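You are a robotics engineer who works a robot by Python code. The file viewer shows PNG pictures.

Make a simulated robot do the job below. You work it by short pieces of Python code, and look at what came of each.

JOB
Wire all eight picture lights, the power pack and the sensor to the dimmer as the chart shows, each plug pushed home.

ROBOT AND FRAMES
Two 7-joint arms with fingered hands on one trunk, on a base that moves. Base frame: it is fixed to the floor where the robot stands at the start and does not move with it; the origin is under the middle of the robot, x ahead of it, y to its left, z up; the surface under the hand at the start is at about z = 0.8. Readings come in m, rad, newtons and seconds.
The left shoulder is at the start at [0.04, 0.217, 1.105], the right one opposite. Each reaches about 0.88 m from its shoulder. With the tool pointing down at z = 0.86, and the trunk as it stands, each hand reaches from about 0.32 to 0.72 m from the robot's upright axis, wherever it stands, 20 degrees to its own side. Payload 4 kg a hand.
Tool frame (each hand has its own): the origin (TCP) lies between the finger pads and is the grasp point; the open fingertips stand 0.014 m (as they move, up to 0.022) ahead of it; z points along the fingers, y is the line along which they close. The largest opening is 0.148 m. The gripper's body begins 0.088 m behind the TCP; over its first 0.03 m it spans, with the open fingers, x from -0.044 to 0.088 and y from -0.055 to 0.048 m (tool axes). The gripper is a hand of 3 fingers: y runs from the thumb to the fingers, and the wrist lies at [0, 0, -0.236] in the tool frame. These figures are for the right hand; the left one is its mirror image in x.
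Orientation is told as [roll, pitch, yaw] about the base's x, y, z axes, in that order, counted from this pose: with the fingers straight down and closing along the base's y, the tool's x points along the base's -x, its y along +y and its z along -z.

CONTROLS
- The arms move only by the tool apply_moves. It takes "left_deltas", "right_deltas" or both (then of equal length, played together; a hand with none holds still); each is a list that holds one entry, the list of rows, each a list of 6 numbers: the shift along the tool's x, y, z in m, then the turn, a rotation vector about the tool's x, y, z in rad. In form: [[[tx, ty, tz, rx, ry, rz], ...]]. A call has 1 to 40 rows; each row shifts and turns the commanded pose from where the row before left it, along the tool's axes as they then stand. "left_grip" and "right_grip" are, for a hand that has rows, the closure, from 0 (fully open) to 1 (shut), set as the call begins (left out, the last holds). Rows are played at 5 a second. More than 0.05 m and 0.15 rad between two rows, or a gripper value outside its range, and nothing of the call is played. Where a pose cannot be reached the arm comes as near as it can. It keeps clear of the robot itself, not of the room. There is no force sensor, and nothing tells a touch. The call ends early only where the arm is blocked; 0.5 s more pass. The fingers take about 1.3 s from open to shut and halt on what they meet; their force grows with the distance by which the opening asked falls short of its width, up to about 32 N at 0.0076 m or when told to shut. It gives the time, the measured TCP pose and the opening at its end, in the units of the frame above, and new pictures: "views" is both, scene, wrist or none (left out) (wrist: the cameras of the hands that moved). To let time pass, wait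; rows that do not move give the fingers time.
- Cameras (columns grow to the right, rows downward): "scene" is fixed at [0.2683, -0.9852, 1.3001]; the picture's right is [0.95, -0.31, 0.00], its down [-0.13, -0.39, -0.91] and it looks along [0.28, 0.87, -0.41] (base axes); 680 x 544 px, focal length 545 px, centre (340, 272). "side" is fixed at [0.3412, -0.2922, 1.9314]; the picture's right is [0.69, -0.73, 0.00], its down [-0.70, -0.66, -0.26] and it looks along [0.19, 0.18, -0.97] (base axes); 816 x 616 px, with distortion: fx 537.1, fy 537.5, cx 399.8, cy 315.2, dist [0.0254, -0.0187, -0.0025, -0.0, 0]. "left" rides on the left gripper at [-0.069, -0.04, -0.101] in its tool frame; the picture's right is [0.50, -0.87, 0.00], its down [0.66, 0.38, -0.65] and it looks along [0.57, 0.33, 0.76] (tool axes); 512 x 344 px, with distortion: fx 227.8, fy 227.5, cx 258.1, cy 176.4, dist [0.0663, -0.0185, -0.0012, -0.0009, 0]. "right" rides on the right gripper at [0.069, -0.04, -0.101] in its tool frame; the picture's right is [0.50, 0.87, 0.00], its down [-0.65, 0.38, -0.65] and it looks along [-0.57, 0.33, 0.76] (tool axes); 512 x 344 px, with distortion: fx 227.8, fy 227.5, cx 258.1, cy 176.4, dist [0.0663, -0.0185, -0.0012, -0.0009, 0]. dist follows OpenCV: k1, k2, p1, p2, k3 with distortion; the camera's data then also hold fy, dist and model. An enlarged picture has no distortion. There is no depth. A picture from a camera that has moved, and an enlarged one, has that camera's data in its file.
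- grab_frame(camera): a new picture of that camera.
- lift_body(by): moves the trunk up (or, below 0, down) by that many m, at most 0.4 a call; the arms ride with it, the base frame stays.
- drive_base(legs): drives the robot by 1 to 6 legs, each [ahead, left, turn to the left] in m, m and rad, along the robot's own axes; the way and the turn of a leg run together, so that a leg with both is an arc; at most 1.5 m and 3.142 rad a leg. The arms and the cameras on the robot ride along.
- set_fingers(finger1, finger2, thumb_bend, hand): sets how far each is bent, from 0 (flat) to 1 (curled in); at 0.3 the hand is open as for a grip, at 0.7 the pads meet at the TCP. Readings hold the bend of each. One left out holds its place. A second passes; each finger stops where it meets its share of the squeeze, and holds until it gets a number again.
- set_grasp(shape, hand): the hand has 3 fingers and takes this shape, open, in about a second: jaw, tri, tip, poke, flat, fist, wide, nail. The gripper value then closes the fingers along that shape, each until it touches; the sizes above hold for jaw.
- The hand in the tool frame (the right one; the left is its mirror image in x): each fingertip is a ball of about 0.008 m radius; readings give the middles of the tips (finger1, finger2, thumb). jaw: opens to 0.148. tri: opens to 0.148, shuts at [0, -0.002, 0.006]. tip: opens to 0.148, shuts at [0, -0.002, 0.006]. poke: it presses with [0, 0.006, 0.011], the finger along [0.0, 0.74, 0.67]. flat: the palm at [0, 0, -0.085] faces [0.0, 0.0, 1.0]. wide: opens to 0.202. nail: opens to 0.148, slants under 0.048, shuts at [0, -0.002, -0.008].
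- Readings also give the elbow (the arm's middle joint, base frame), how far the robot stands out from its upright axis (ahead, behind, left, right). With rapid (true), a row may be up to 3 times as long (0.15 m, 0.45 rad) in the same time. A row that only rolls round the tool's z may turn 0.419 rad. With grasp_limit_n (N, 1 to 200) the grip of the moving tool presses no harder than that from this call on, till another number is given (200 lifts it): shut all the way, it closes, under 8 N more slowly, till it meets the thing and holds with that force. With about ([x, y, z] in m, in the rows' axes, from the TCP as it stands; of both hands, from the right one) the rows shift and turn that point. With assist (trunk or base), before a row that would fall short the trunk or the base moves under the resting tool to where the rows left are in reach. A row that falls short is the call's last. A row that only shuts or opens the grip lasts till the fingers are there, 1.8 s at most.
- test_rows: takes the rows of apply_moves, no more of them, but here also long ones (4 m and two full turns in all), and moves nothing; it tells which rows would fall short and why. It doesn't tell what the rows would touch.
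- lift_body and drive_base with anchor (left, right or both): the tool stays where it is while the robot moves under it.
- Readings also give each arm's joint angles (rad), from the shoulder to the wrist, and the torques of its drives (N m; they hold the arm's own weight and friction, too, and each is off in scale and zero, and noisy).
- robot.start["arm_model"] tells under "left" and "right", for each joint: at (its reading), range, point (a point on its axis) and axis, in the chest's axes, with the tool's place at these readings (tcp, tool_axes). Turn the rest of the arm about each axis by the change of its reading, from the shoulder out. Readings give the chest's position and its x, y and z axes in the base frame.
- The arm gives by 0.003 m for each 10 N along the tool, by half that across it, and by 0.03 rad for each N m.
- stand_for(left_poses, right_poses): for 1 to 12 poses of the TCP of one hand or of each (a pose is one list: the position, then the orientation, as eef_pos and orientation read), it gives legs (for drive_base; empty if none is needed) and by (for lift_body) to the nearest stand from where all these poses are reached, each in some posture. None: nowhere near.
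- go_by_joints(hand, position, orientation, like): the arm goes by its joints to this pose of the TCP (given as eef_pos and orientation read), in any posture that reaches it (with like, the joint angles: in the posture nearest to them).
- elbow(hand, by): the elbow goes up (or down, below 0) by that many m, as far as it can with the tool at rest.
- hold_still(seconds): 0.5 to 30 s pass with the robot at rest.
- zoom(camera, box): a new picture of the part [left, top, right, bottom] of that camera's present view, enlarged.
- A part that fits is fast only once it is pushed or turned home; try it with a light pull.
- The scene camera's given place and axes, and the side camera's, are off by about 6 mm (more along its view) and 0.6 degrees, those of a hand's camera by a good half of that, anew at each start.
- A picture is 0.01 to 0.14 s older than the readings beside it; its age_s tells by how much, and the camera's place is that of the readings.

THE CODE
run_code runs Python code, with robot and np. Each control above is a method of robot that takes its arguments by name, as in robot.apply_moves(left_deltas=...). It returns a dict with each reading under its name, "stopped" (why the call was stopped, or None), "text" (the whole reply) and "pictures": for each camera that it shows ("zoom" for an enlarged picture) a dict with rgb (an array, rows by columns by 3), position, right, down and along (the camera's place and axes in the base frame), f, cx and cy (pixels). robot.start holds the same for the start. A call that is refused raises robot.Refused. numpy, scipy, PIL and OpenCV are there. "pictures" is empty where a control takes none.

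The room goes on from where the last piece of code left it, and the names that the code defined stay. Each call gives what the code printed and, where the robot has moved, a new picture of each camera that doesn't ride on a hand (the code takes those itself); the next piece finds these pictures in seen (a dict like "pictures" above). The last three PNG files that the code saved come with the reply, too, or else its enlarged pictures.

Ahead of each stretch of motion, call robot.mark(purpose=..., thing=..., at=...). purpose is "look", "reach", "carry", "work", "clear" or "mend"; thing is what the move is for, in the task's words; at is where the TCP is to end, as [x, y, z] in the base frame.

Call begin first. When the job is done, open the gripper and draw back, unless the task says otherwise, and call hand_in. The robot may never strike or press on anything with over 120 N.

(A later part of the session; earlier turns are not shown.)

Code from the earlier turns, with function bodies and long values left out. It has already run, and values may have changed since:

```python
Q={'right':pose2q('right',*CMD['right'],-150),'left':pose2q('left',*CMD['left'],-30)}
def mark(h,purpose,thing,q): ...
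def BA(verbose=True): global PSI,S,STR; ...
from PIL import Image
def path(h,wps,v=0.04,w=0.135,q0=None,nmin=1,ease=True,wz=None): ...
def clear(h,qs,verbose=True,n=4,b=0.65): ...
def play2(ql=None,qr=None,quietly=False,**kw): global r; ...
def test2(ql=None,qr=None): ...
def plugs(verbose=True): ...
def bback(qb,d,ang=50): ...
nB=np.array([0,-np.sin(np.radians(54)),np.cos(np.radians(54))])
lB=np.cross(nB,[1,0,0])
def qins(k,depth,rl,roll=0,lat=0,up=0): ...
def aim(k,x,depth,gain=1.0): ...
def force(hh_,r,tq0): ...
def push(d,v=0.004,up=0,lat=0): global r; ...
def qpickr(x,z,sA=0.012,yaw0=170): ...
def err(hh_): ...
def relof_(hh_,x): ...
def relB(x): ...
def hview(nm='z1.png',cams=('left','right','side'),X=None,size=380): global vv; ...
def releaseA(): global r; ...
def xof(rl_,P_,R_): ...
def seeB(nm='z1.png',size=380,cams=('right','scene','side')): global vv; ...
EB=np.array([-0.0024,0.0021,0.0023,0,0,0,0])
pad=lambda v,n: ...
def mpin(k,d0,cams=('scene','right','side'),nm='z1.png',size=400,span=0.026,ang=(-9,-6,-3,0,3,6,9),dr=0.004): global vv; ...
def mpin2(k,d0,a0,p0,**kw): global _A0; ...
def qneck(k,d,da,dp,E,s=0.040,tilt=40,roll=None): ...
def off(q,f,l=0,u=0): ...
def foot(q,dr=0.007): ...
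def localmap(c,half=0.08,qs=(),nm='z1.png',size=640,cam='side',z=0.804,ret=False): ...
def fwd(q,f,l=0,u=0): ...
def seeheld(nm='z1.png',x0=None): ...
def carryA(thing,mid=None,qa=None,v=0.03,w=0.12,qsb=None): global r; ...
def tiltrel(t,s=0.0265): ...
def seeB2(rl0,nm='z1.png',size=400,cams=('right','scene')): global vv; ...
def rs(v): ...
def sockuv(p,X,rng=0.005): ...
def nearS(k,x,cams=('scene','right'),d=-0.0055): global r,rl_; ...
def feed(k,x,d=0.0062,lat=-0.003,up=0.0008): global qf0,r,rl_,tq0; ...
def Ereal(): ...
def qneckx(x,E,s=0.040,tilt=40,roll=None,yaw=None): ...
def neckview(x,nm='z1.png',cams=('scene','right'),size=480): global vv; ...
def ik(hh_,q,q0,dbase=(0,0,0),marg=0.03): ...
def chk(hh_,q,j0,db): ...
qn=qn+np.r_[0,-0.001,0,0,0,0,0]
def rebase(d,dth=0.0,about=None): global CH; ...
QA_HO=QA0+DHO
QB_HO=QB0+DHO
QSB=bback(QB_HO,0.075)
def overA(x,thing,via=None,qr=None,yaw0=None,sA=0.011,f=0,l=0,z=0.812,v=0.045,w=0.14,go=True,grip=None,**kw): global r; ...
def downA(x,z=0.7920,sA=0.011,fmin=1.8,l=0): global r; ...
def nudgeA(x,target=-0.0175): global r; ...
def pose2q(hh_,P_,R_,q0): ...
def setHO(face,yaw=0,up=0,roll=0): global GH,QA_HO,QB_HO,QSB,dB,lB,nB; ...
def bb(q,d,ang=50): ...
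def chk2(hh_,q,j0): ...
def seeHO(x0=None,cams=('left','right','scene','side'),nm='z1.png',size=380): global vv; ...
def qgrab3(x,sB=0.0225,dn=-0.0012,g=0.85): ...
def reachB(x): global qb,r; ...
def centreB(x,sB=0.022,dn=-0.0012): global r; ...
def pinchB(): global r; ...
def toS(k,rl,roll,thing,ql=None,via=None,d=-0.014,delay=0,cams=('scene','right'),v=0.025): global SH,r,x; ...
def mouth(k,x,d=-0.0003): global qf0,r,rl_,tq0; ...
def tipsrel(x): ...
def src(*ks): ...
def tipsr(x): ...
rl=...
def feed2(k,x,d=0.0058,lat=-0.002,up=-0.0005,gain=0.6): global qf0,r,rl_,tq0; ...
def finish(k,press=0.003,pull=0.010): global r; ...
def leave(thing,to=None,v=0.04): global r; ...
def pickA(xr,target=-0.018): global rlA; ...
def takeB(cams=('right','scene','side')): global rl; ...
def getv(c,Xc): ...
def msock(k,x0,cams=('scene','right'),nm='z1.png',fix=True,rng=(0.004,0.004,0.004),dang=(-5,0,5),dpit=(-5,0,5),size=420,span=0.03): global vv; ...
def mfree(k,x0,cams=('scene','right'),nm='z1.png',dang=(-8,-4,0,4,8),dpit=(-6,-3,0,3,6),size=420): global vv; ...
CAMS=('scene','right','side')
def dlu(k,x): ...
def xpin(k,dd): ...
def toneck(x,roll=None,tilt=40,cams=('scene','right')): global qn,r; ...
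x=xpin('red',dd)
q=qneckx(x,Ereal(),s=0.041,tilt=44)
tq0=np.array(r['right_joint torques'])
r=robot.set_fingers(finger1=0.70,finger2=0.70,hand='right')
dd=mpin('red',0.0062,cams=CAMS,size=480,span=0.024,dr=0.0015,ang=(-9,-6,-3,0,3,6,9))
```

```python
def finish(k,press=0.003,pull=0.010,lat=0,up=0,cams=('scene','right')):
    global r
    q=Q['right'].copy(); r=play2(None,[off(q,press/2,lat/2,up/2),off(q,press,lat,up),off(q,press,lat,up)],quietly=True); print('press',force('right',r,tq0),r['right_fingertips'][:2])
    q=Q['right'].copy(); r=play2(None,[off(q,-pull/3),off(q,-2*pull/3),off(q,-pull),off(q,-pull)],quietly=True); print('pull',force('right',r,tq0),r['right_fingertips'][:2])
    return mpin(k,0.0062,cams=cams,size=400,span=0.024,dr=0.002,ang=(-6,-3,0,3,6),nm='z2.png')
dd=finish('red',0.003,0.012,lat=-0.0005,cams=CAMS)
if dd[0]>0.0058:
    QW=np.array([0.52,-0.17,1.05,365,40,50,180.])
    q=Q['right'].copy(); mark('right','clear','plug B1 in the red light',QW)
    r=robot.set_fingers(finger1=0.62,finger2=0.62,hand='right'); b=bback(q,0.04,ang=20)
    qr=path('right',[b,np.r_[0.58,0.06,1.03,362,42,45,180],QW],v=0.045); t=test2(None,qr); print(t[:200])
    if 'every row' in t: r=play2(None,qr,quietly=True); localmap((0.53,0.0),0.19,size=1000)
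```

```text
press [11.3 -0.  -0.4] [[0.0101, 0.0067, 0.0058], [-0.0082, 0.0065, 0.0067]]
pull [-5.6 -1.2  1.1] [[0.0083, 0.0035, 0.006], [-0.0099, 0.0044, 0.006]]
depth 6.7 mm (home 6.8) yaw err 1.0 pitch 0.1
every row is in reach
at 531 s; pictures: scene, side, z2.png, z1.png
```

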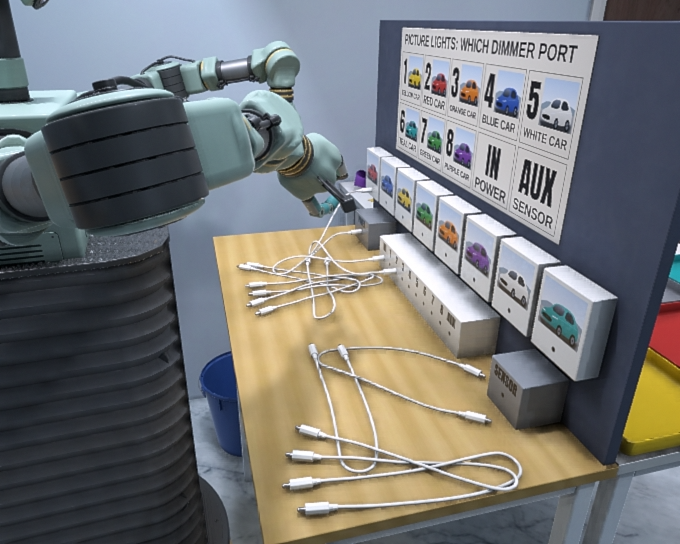

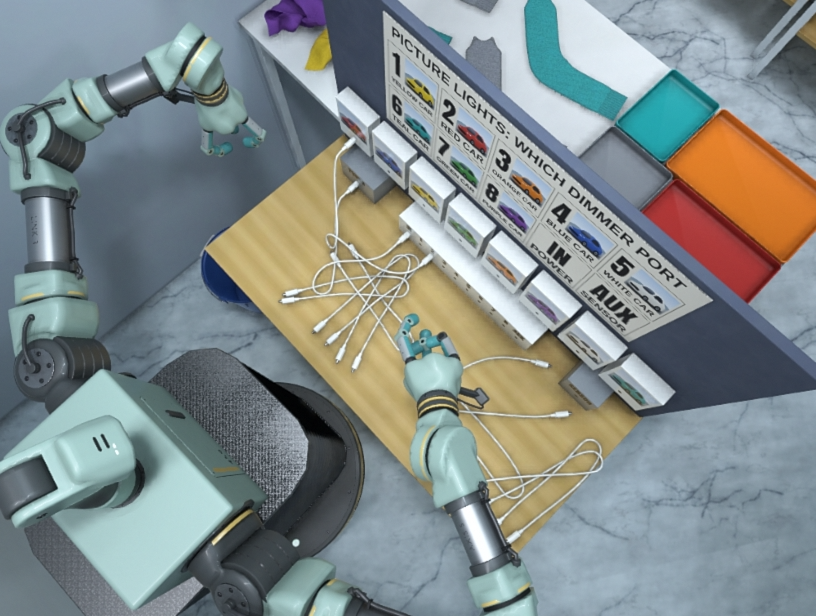

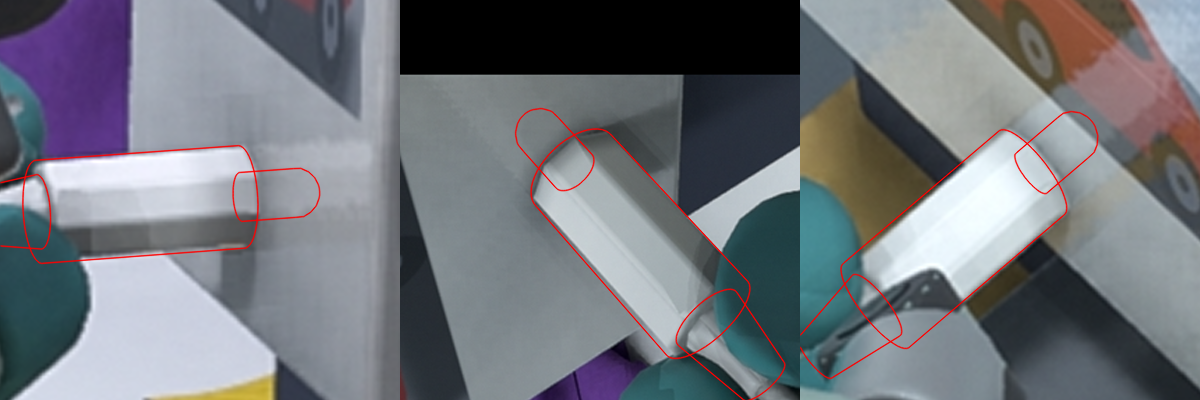

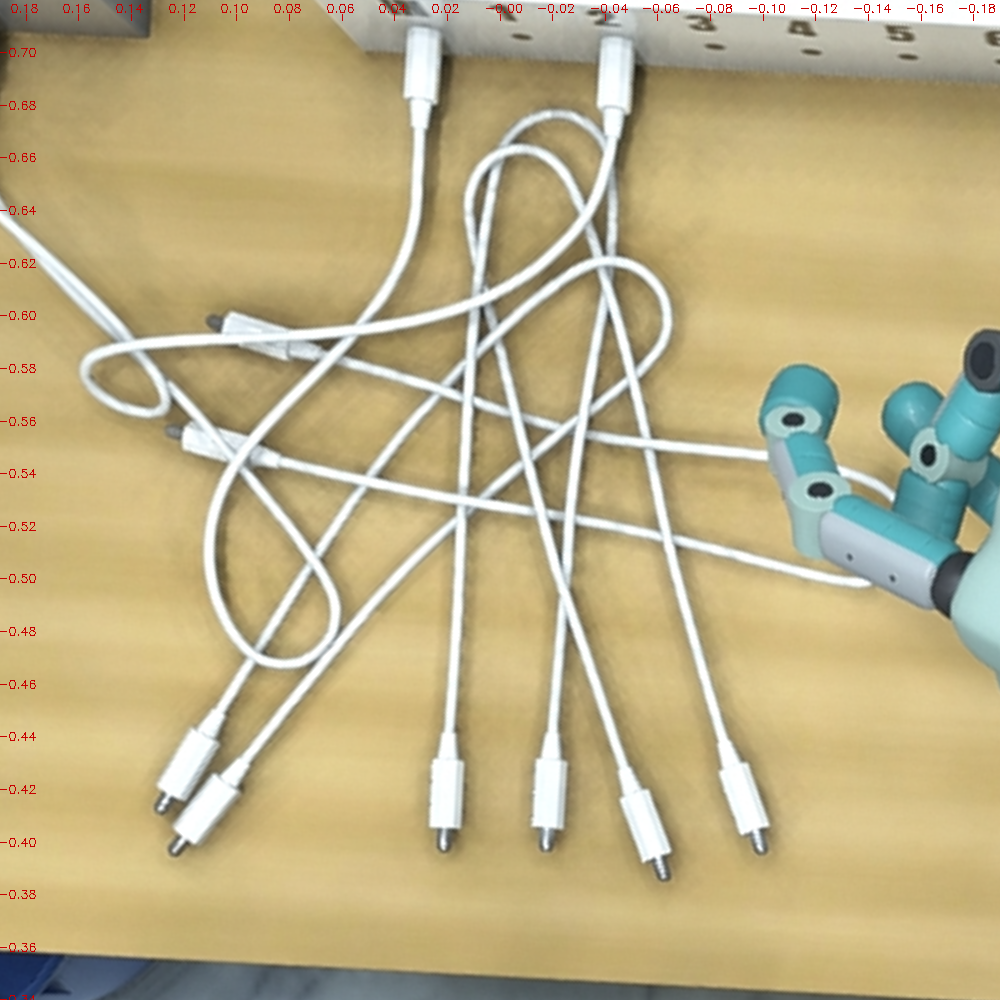

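```python
PL=plugs(False)
def nearest(c): return PL[int(np.argmin([np.linalg.norm(p[:2]-c) for p in PL]))].copy()
x=nearest([0.398,0.02]); print(x)
localmap((0.43,0.0),0.07,[qpickr(x,0.8,0.011,260)],nm='z2.png',size=480)
xr=overA(x,'plug E1 on the table',via=[np.r_[0.46,0.2,0.93,255,0,0,0]],yaw0=260)
```

```text
[  0.3985   0.02     0.8067 177.2033  -0.0041]
11 clear 0.03 every row is in reach
seen [  0.4      0.0213   0.8067 177.6052  -0.0093] shift [ 0.0014  0.0014 -0.      0.4019 -0.0053]
at 535 s; pictures: scene, side, z2.png, z1.png
```

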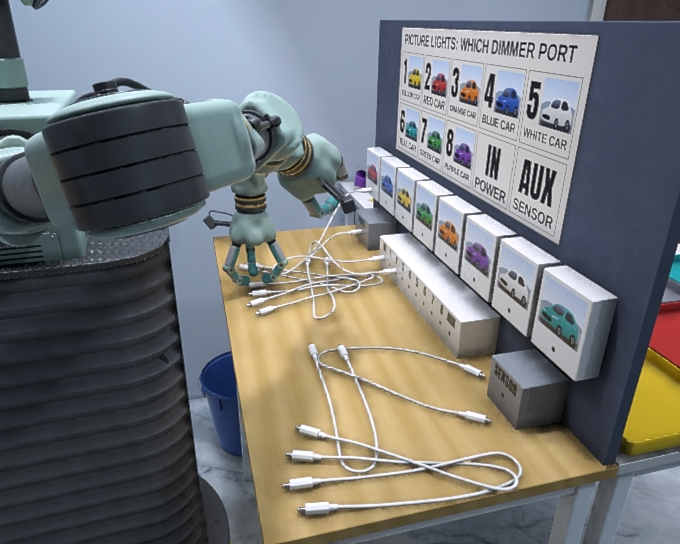

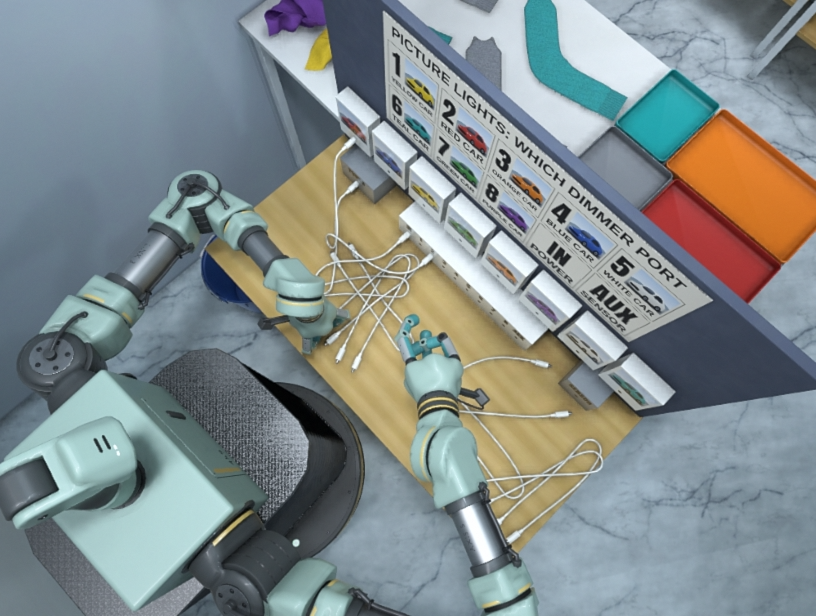

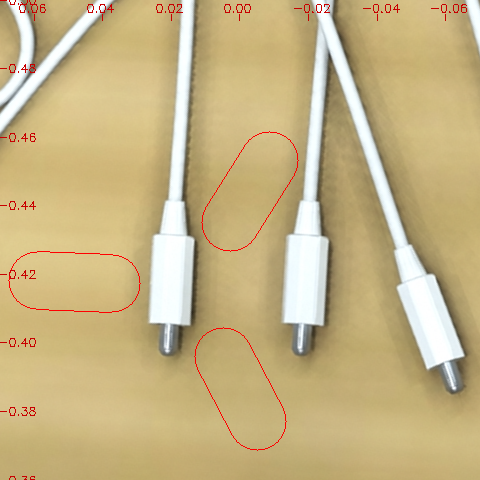

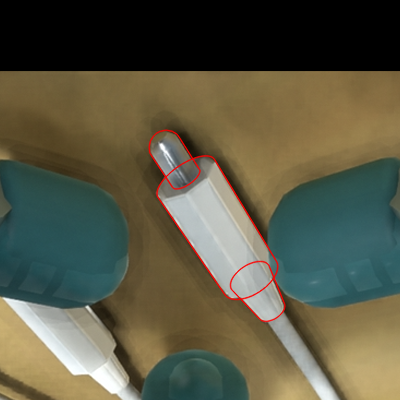

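```python
pickA(xr)
jl=r['left_joint angles']; jr=r['right_joint angles']
for face,yw in (((0.60,0.0,1.025),0),((0.59,0.02,0.99),20),((0.59,0.02,0.99),28),((0.58,0.0,0.98),28),((0.58,0.0,0.96),30),((0.57,0.0,0.96),40),((0.58,-0.04,0.97),30)):
    setHO(face,yw); print(face,yw,chk2('left',QA_HO,jl),chk2('right',QB_HO,jr),chk2('right',QSB,jr),round(clear('right',[QB_HO],verbose=False),3))
```

```text
z 0.792 F [-0.2  0.5 -2.7] tcp z 0.8007
ball in tool [-17.5  -3.   -5.9] [-1.    -0.004  0.004]
536.9 [[-0.0122, 0.0072, -0.0101], [0.0108, 0.0074, -0.0097], [0.0003, -0.0171, -0.0094]]
held: score 30 ball [-14.6  -2.5  -5.9] yaw 7.0 pitch -4.5 [[-0.0117, 0.007, -0.0094], [0.0127, 0.0068, -0.0089], [0.0003, -0.0171, -0.0094]]
(0.6, 0.0, 1.025) 0 ok(j2 1.00) ok(j5 0.10) ok(j5 0.12) 0.147
(0.59, 0.02, 0.99) 20 ok(j4 0.70) ok(j4 0.55) ok(j4 0.36) 0.114
(0.59, 0.02, 0.99) 28 ok(j4 0.61) ok(j4 0.66) ok(j4 0.51) 0.092
(0.58, 0.0, 0.98) 28 ok(j4 0.57) ok(j4 0.61) ok(j3 0.09) 0.101
(0.58, 0.0, 0.96) 30 ok(j4 0.55) ok(j4 0.65) ok(j3 0.10) 0.096
(0.57, 0.0, 0.96) 40 ok(j4 0.42) ok(j3 0.08) ok(j3 0.03) 0.08
(0.58, -0.04, 0.97) 30 ok(j4 0.57) ok(j3 0.16) ok(j3 0.03) 0.094
at 538 s; pictures: scene, side, z2.png, z1.png
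```

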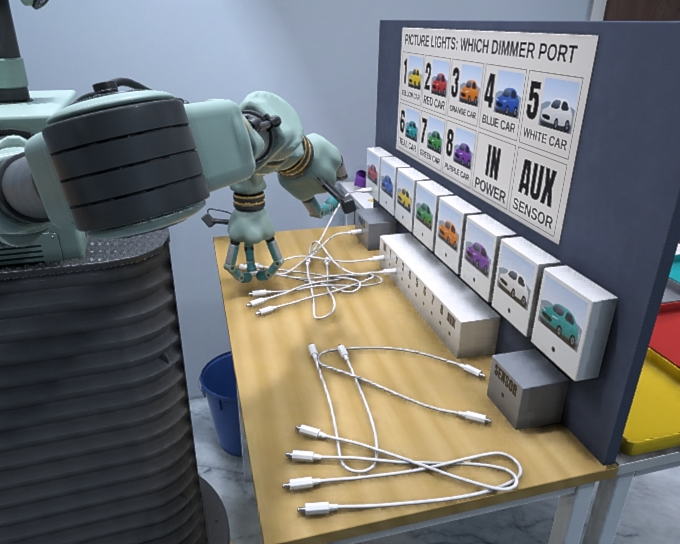

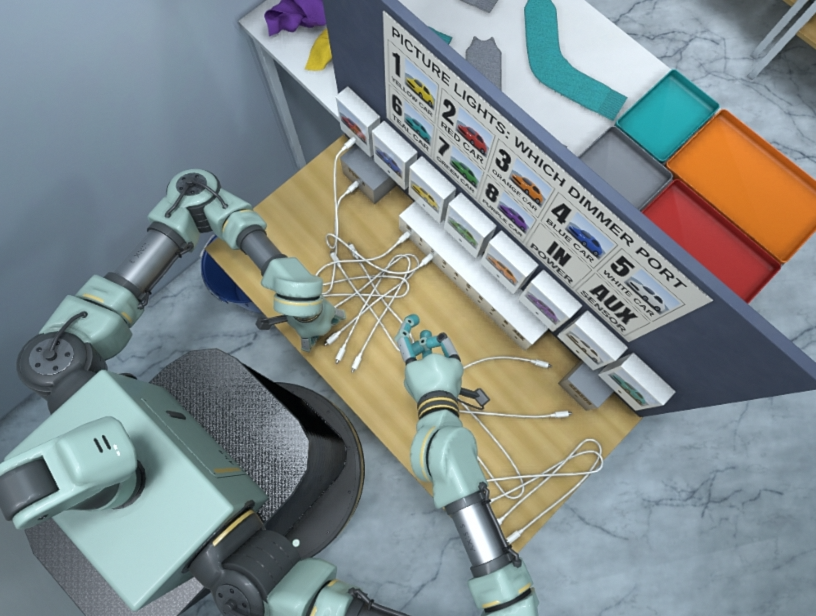

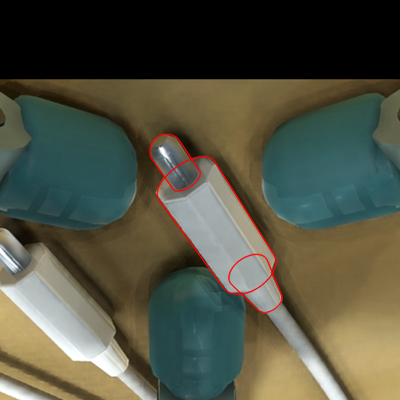

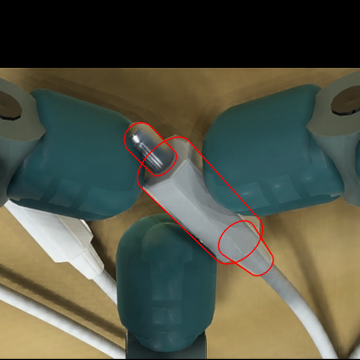

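```python
setHO((0.59,0.02,0.99),20)
ok=carryA('plug E1 to the handover',mid=np.r_[0.50,0.045,0.965,180,-15,0,0],w=0.135)
if ok: xB=seeHO(cams=('left','right','side'))
```

```text
24 clear 0.03 every row is in reach
544.6 [[-0.0116, 0.0061, -0.0087], [0.0127, 0.0068, -0.0089], [0.0006, -0.0165, -0.008]]
plug [ 0.5954  0.0233  0.9906 36.1124 -4.7224] score 89 in left [-13.8  -3.6  -8.4] [-0.96  0.13 -0.25]
at 545 s; pictures: scene, side, z1.png
```

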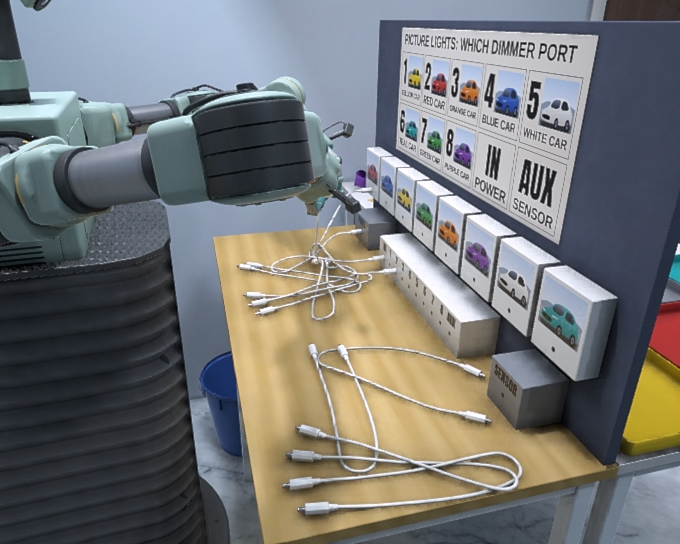

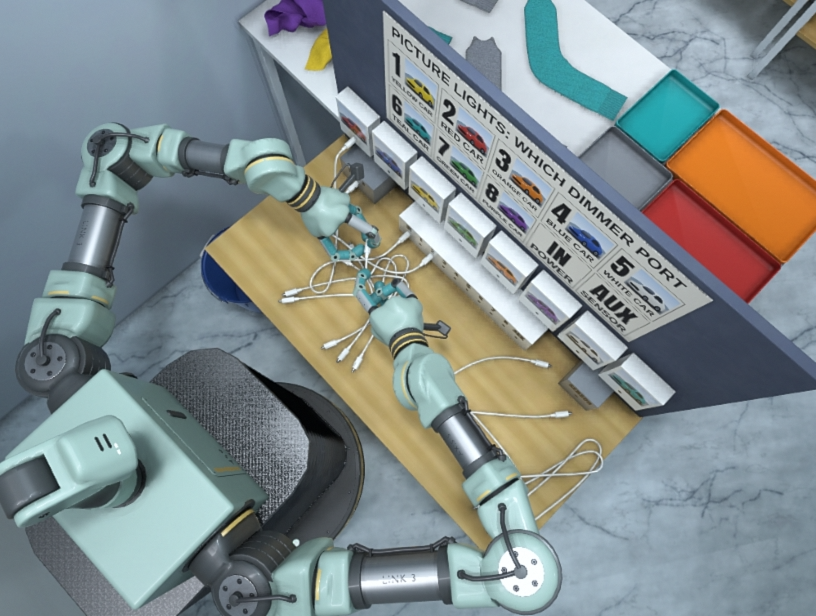

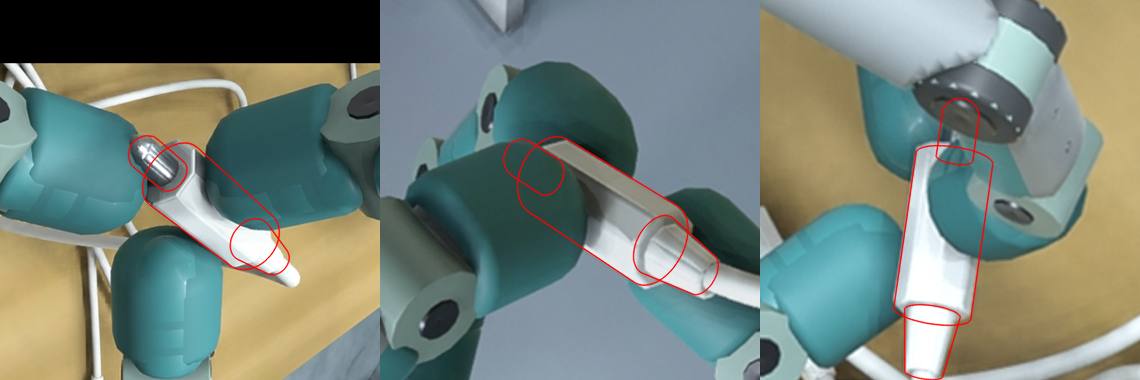

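```python
xB=reachB(xB); print(err('right')*1000)
```

```text
[(('frT', 'fT-1'), np.float64(1.4)), (('fr0', 'fT-1'), np.float64(2.8)), (('thT', 'fT-1'), np.float64(3.8)), (('th0', 'fT-1'), np.float64(5.7))]
[  0.571   0.007   0.988 398.714  55.045  52.508 180.   ] every row is in reach
plug [ 0.5947  0.0227  0.9909 36.2114 -5.3954] score 89 in left [-13.2  -4.   -8.7] [-0.96  0.13 -0.26]
pinch point: sB, n, lateral mm [22.9  1.8  0.6]
[ 0.133  -3.5416  5.1095  0.      0.      0.      0.    ]
at 546 s; pictures: scene, side, z1.png
```

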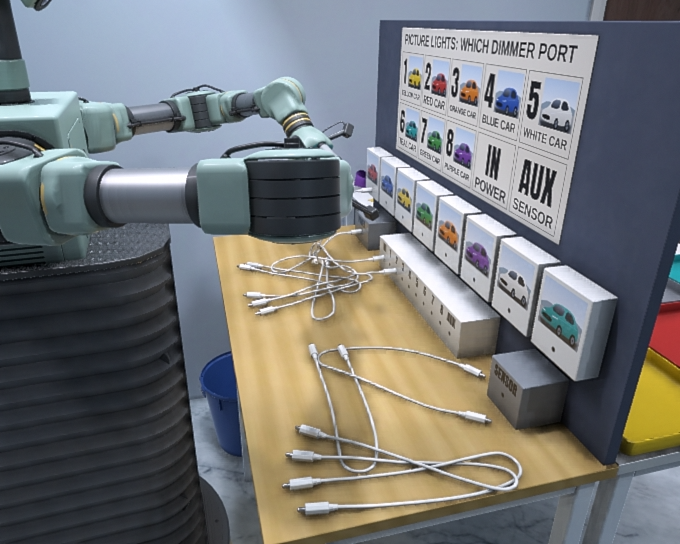

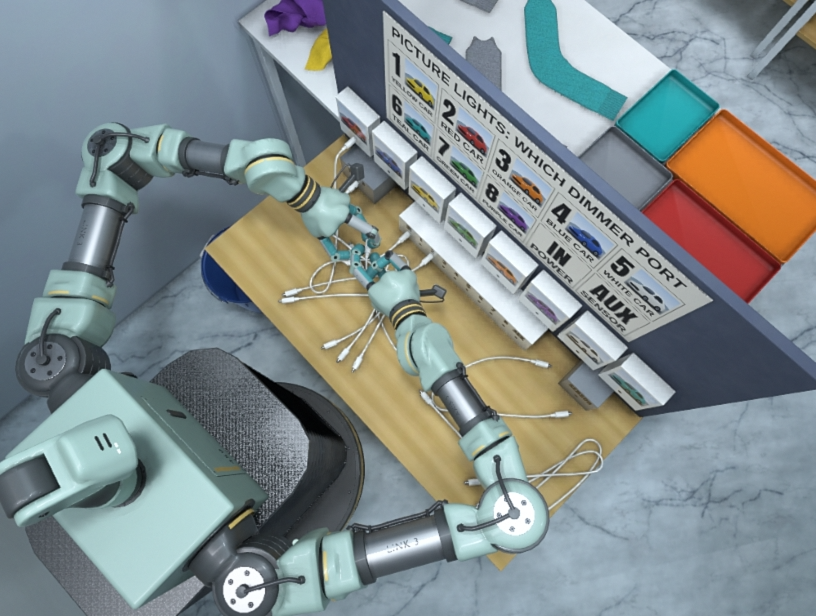

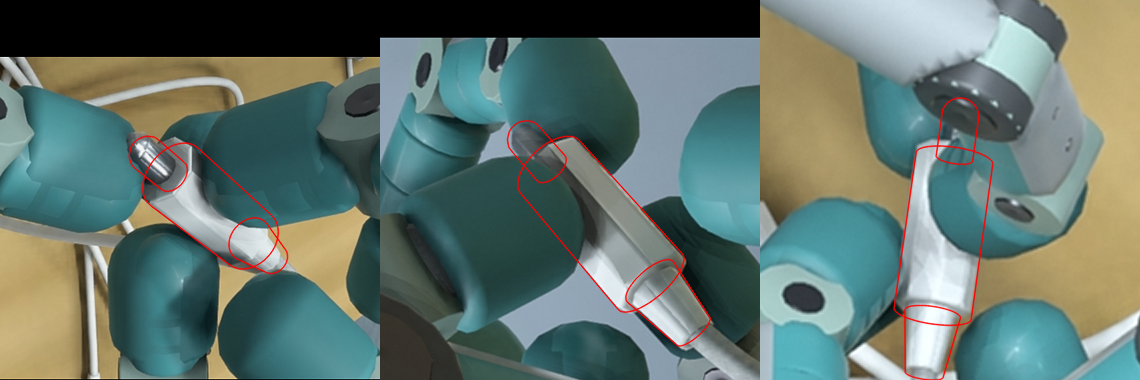

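```python
def centreB(x,sB=0.022,dn=-0.0005,g=0.9):
    global r
    v=relB(x); d=(v[0]-sB)*dB*0.7+(dn-v[1])*nB*g-v[2]*lB*0.6
    if abs(dn-v[1])>0.0011 or abs(v[2])>0.003 or abs(v[0]-sB)>0.002: q=Q['right'].copy(); q[:3]+=d; r=play2(None,[q,q],quietly=True); v=relB(x)
    return -0.0022<v[1]<0.0007
if centreB(xB): takeB(cams=('right','left','side'))
```

```text
pinch point: sB, n, lateral mm [22.9  1.8  0.6]
pinch point: sB, n, lateral mm [22.6 -1.  -0.4]
[0.67, 0.65, 1.0] [[0.0107, 0.005, 0.0088], [-0.0137, 0.0061, 0.0089]] sep 0.0244
551.7 [[0.0091, 0.0035, 0.0082], [-0.014, 0.005, 0.0082]]
score 79 49 in pinch [ -2.2 -16.2  27.6] [-0.031 -0.706  0.707] tilt 45.0
s 21.3 n -0.8
at 552 s; pictures: scene, side, z1.png
```

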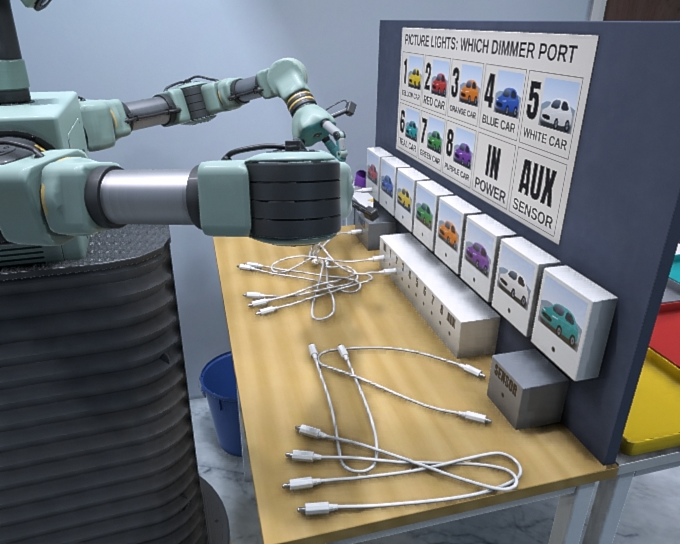

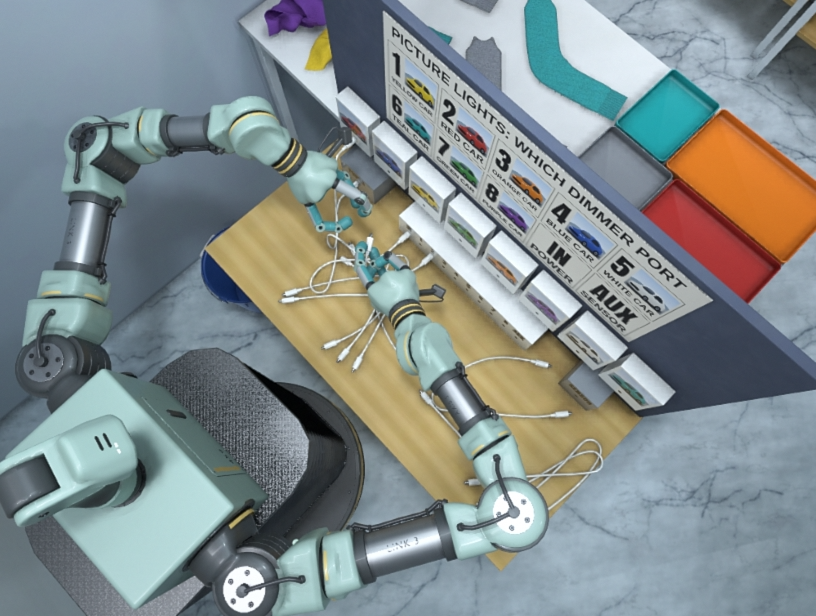

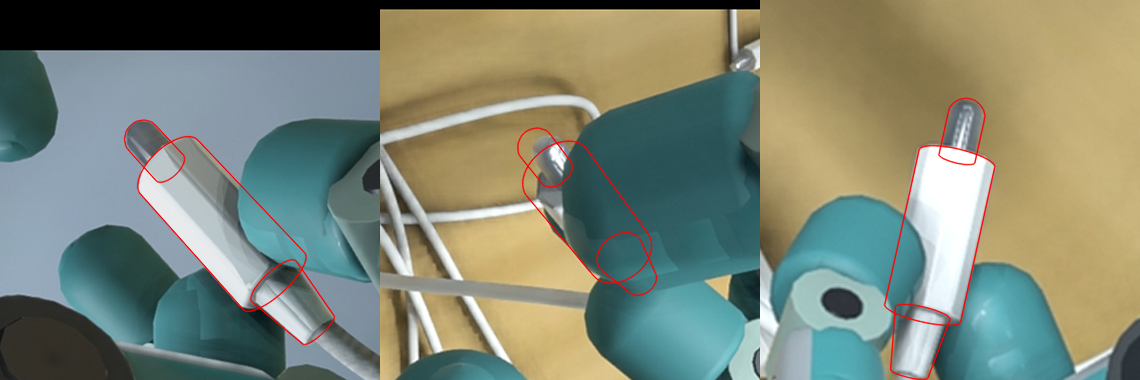

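```python
CAMS=('scene','right')
ql=path('left',[np.r_[0.47,0.16,0.98,190,0,0,0]],v=0.035,w=0.13)
print(qins('1',0.003,rl,3).round(3)); clear('right',[qins('1',0.003,rl,3)])
x=toS('1',rl,3,'plug E1 to dimmer port 1',ql=ql,delay=0)
```

```text
[  0.669  -0.015   0.829 355.251  44.944   3.    180.   ]
clear [('f10', 'table', 20), ('f20', 'table', 23), ('f11', 'table', 26), ('f20', 'dimmer', 28)]
clear [('f10', 'table', 18), ('f20', 'table', 20)]
15 hands 0.03 right hand would fall short: row 7 (row 7: joint 5 at its end (1 is at the shoulder); short by 0.006 m and 0.052 rad; another posture of the arm reaches the last pose; with assist the robot looks for a place from which the rows are in reach)
at 552 s; pictures: scene, side
```

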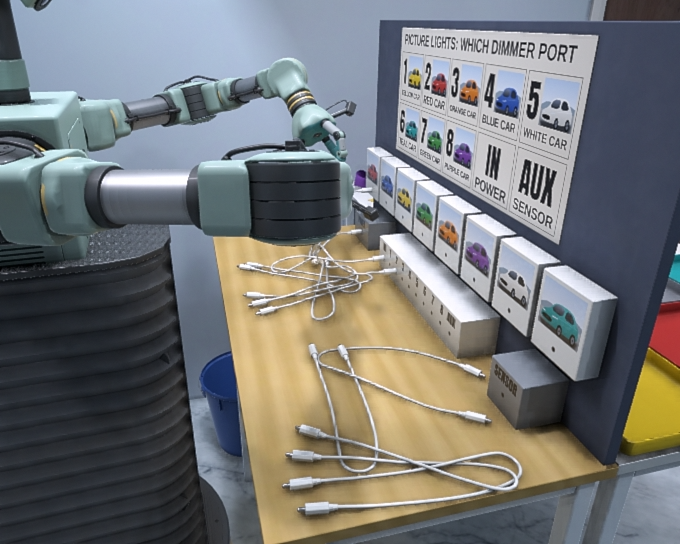

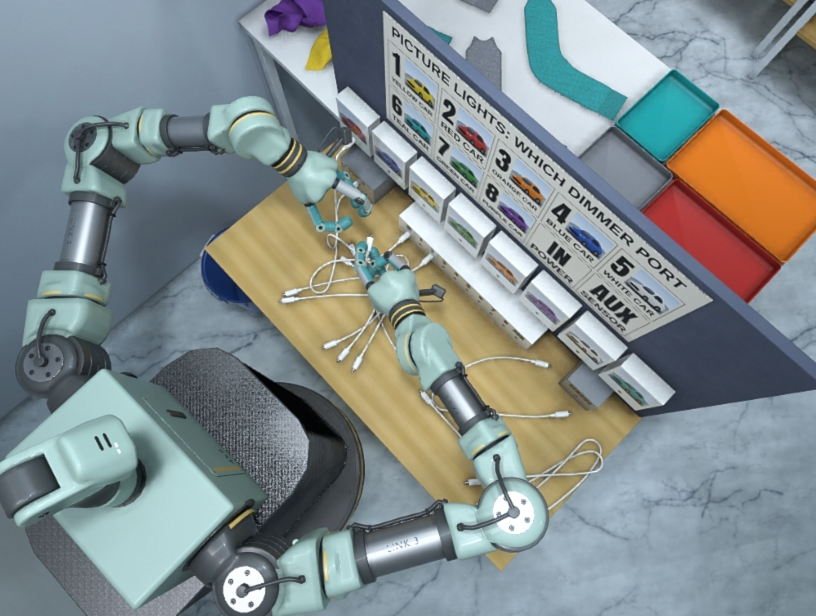

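```python
def viafor(k,rl,roll,d=-0.014,ql=None):
    q=Q['right']; pre=qins(k,d,rl,roll)-EB; mid=qins(k,-0.034,rl,roll,up=0.012)
    base=np.r_[0.45*q[:2]+0.55*mid[:2]-[0.012,0],0.5*(q[2]+mid[2])+0.01,0.5*(q[3:]+mid[3:])]
    for dy,dt,dr in ((0,0,0),(0,-8,0),(6,-8,-6),(8,-14,-10),(12,-18,-14),(0,-18,-14),(15,-22,-18),(0,8,0),(0,0,12)):
        v=base+np.r_[0,0,0,dy,dt,dr,0]; t=test2(ql,path('right',[v,mid,pre,off(pre,0.024)],v=0.025,w=0.1))
        if 'every row' in t: print('via',dy,dt,dr); return [v]
        print((dy,dt,dr),t[:110])
via=viafor('1',rl,3); print(r['right_joint angles'])
if via: x=toS('1',rl,3,'plug E1 to dimmer port 1',ql=ql,via=via)
```

```text
(0, 0, 0) right hand would fall short: row 7 (row 7: joint 5 at its end (1 is at the shoulder); short by 0.006 m and 0.0
via 0 -8 0
[1.702, 0.661, -1.845, 1.977, -2.309, 0.201, 1.695]
clear [('f10', 'table', 18), ('f20', 'table', 20)]
15 hands 0.03 every row is in reach
555.7 [[0.0085, 0.0033, 0.0072], [-0.014, 0.005, 0.0082]]
scene shift [ 0.2 -0.1 -0.1] ; right shift [ 2.2 -1.5 -0.1] ; ball (depth,left,up) [-12.5  -3.6  -1.1] yaw err -4.4 pitch 3.6
at 556 s; pictures: scene, side, z1.png
```

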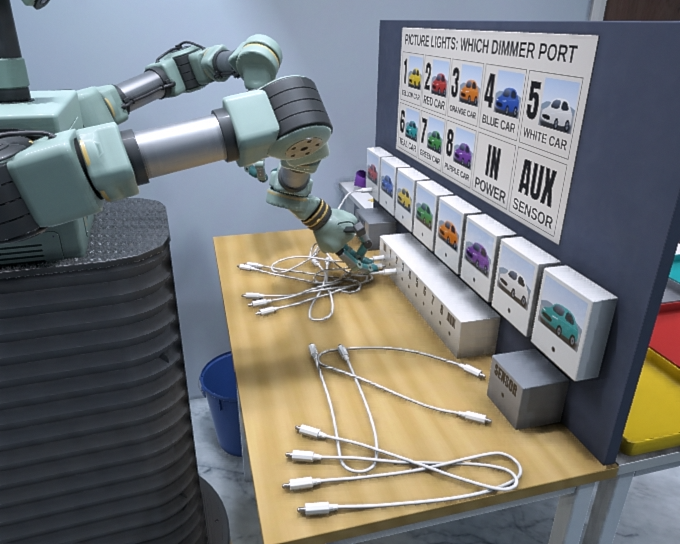

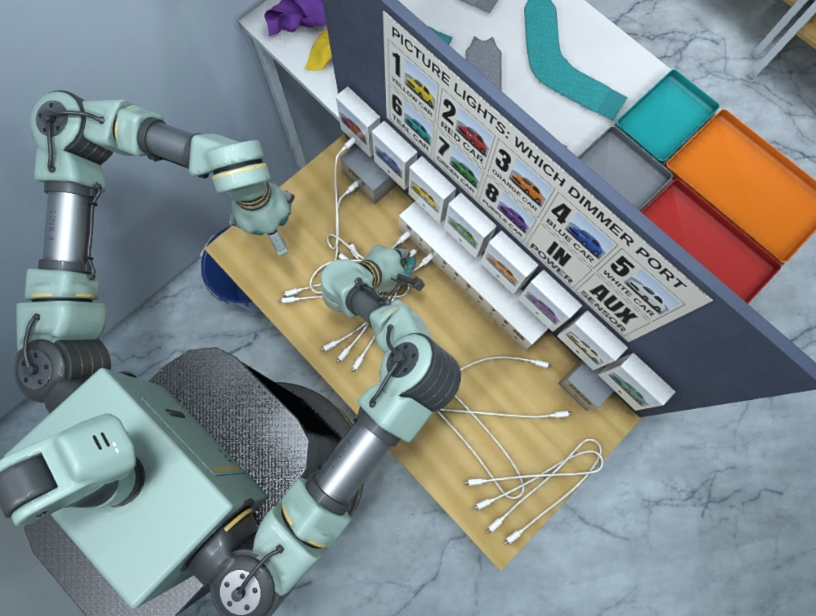

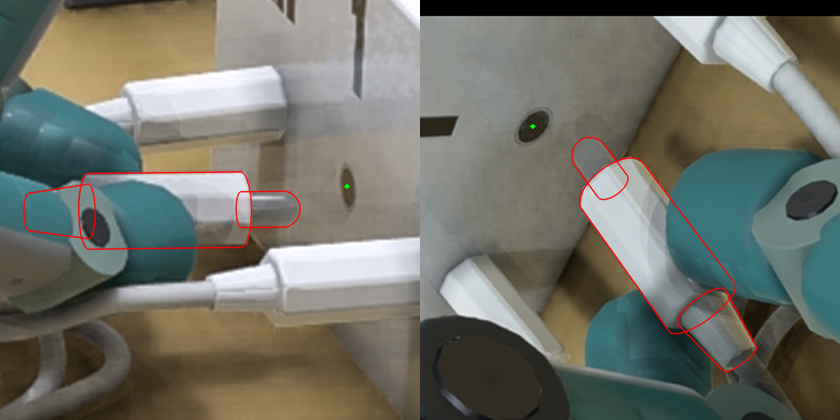

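```python
def step1(k,x,thing,cams,d=0.0075,lat=-0.0012,up=-0.0003):
    mark('right','work',thing,aim(k,x,0.002)[0])
    x=nearS(k,x,cams=cams); e=dlu(k,x); Image.open('z1.png').copy().save('z2.png')
    if abs(e[1])<1.6 and abs(e[2])<1.6 and abs(x[3]-PSI)<5.5 and abs(x[4])<5.5:
        feed2(k,x,d=d,lat=lat,up=up); return x,mpin(k,0.0005,cams=cams,size=480,span=0.022,dr=0.002)
    return x,None
x,dd=step1('1',x,'plug E1 into dimmer port 1',CAMS)
```

```text
clear [('f10', 'table', 19), ('f20', 'table', 21)]
ball (depth,left,up) [-4.6  0.9 -1.3] yaw err -0.6 pitch -0.3
[[0.0082, 0.0039, 0.0076], [-0.015, 0.0066, 0.0099]] F [ 4.9 -0.4 -0.2]
depth 1.6 mm (home 6.8) yaw err 1.0 pitch -4.7
at 559 s; pictures: scene, side, z2.png, z1.png
```

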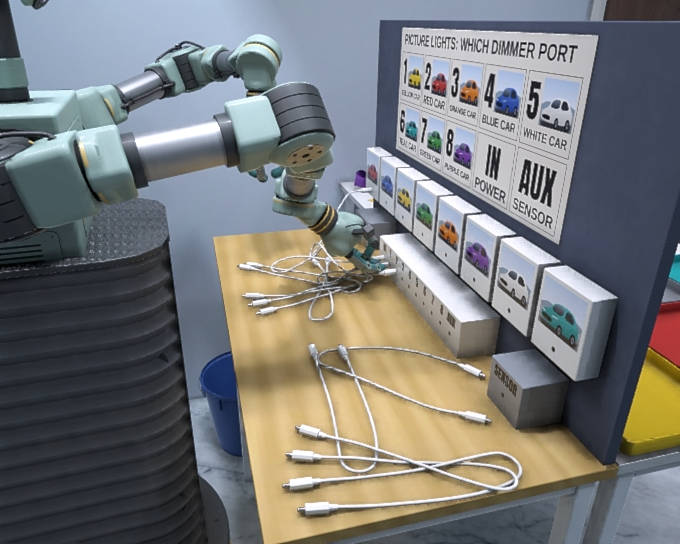

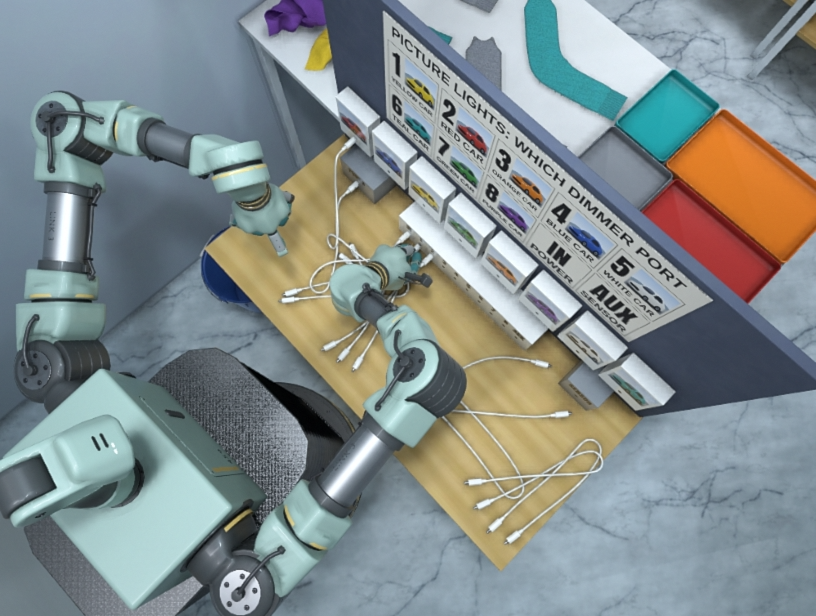

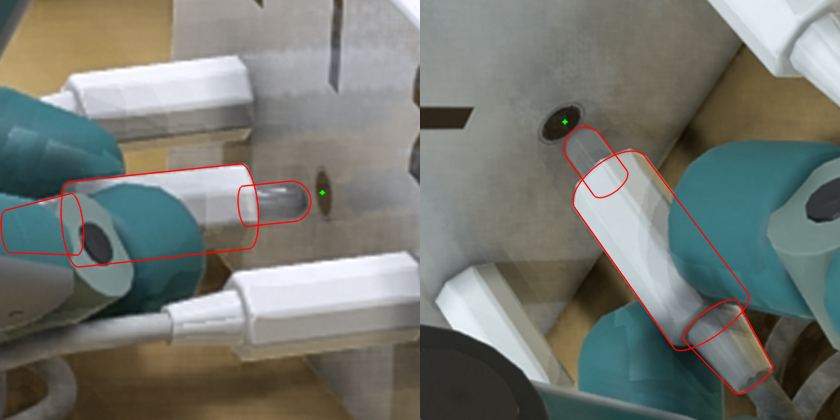

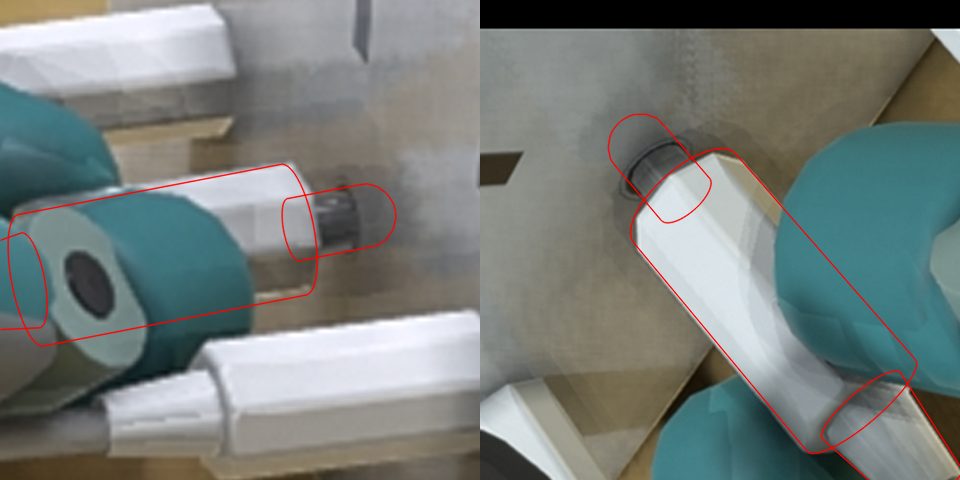

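```python
q=off(Q['right'],0,0.0003,0.0015); r=play2(None,[q],quietly=True,grasp_limit_n=200)
r=robot.set_fingers(finger1=0.70,finger2=0.70,hand='right'); print(r['right_fingertips'][:2],r['right_bend'],force('right',r,tq0))
dd=mpin('1',0.002,cams=CAMS,size=400,span=0.022,dr=0.002,nm='z2.png')
t=np.array(r['right_fingertips'][:2])
if t[0,0]-t[1,0]>0.019:
    push(0.004,v=0.002,lat=float(np.clip(0.012*np.radians(dd[1]),-0.001,0.001)),up=float(np.clip(-0.012*np.radians(dd[2]),-0.001,0.001)))
    dd=mpin('1',0.004,cams=CAMS,size=480,span=0.022,dr=0.003)
```

```text
[[0.0091, 0.0042, 0.0055], [-0.0136, 0.0075, 0.008]] [0.69, 0.65, 1.0] [-0.1 -1.7  1.3]
depth 1.5 mm (home 6.8) yaw err 4.3 pitch -1.6
right t 561.9 rows 4 err [-1.1 -2.1  4.7] [-1.  3.  4.] q [ 1.8   0.04 -2.25  1.65 -2.71  1.22  1.77] [0.68, 0.65, 1.0]
[[0.0091, 0.0063, 0.0068], [-0.0147, 0.0098, 0.0088]] F [ 3.2 -0.9  0.2]
depth 1.5 mm (home 6.8) yaw err 3.3 pitch -2.6
at 562 s; pictures: scene, side, z2.png, z1.png
```

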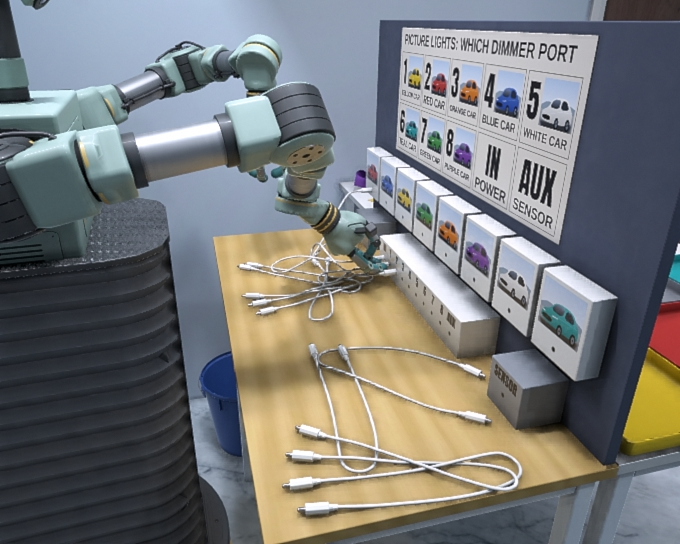

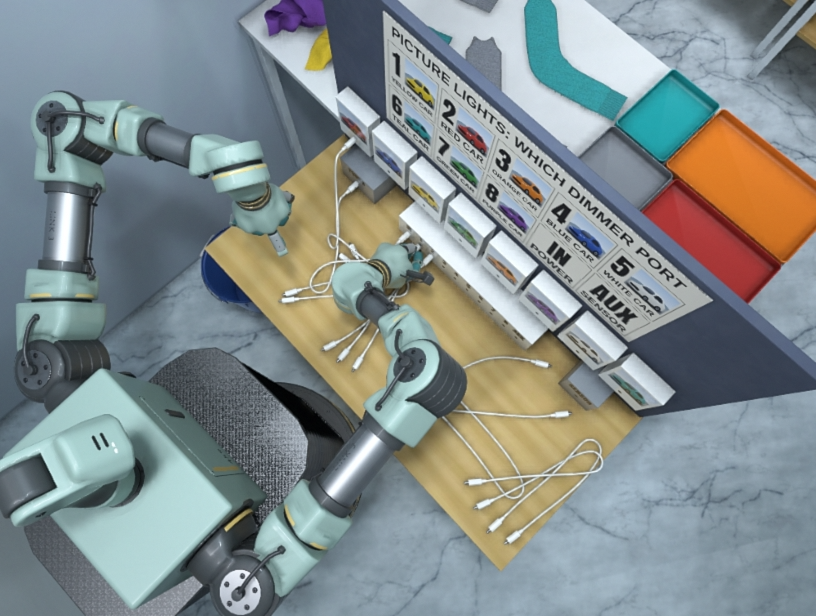

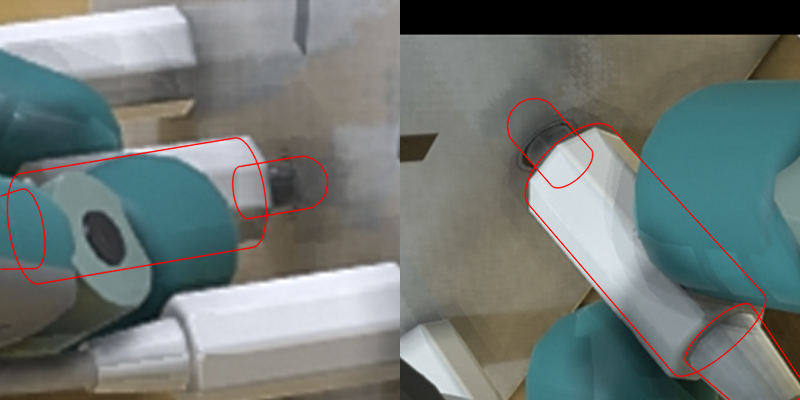

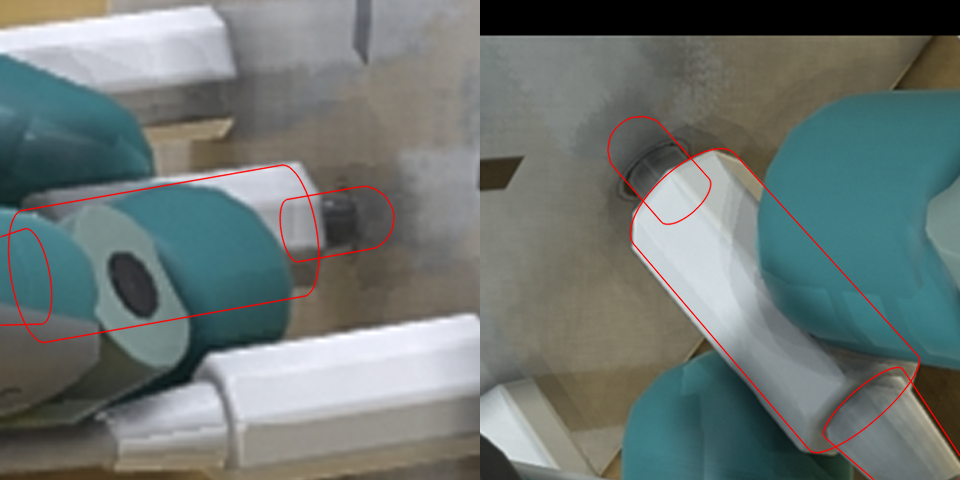

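```python
push(0.004,v=0.002,lat=0.0005,up=0.0008)
dd=mpin('1',0.004,cams=CAMS,size=480,span=0.022,dr=0.003)
```

```text
right t 562.9 rows 4 err [-2.6 -1.4  3.4] [-6.  3.  4.] q [ 1.79  0.04 -2.25  1.63 -2.7   1.21  1.75] [0.68, 0.65, 1.0]
[[0.0091, 0.0092, 0.0074], [-0.0147, 0.0079, 0.0081]] F [ 6.8 -0.9 -0.1]
depth 2.0 mm (home 6.8) yaw err -0.1 pitch -3.2
at 563 s; pictures: scene, side, z1.png
```

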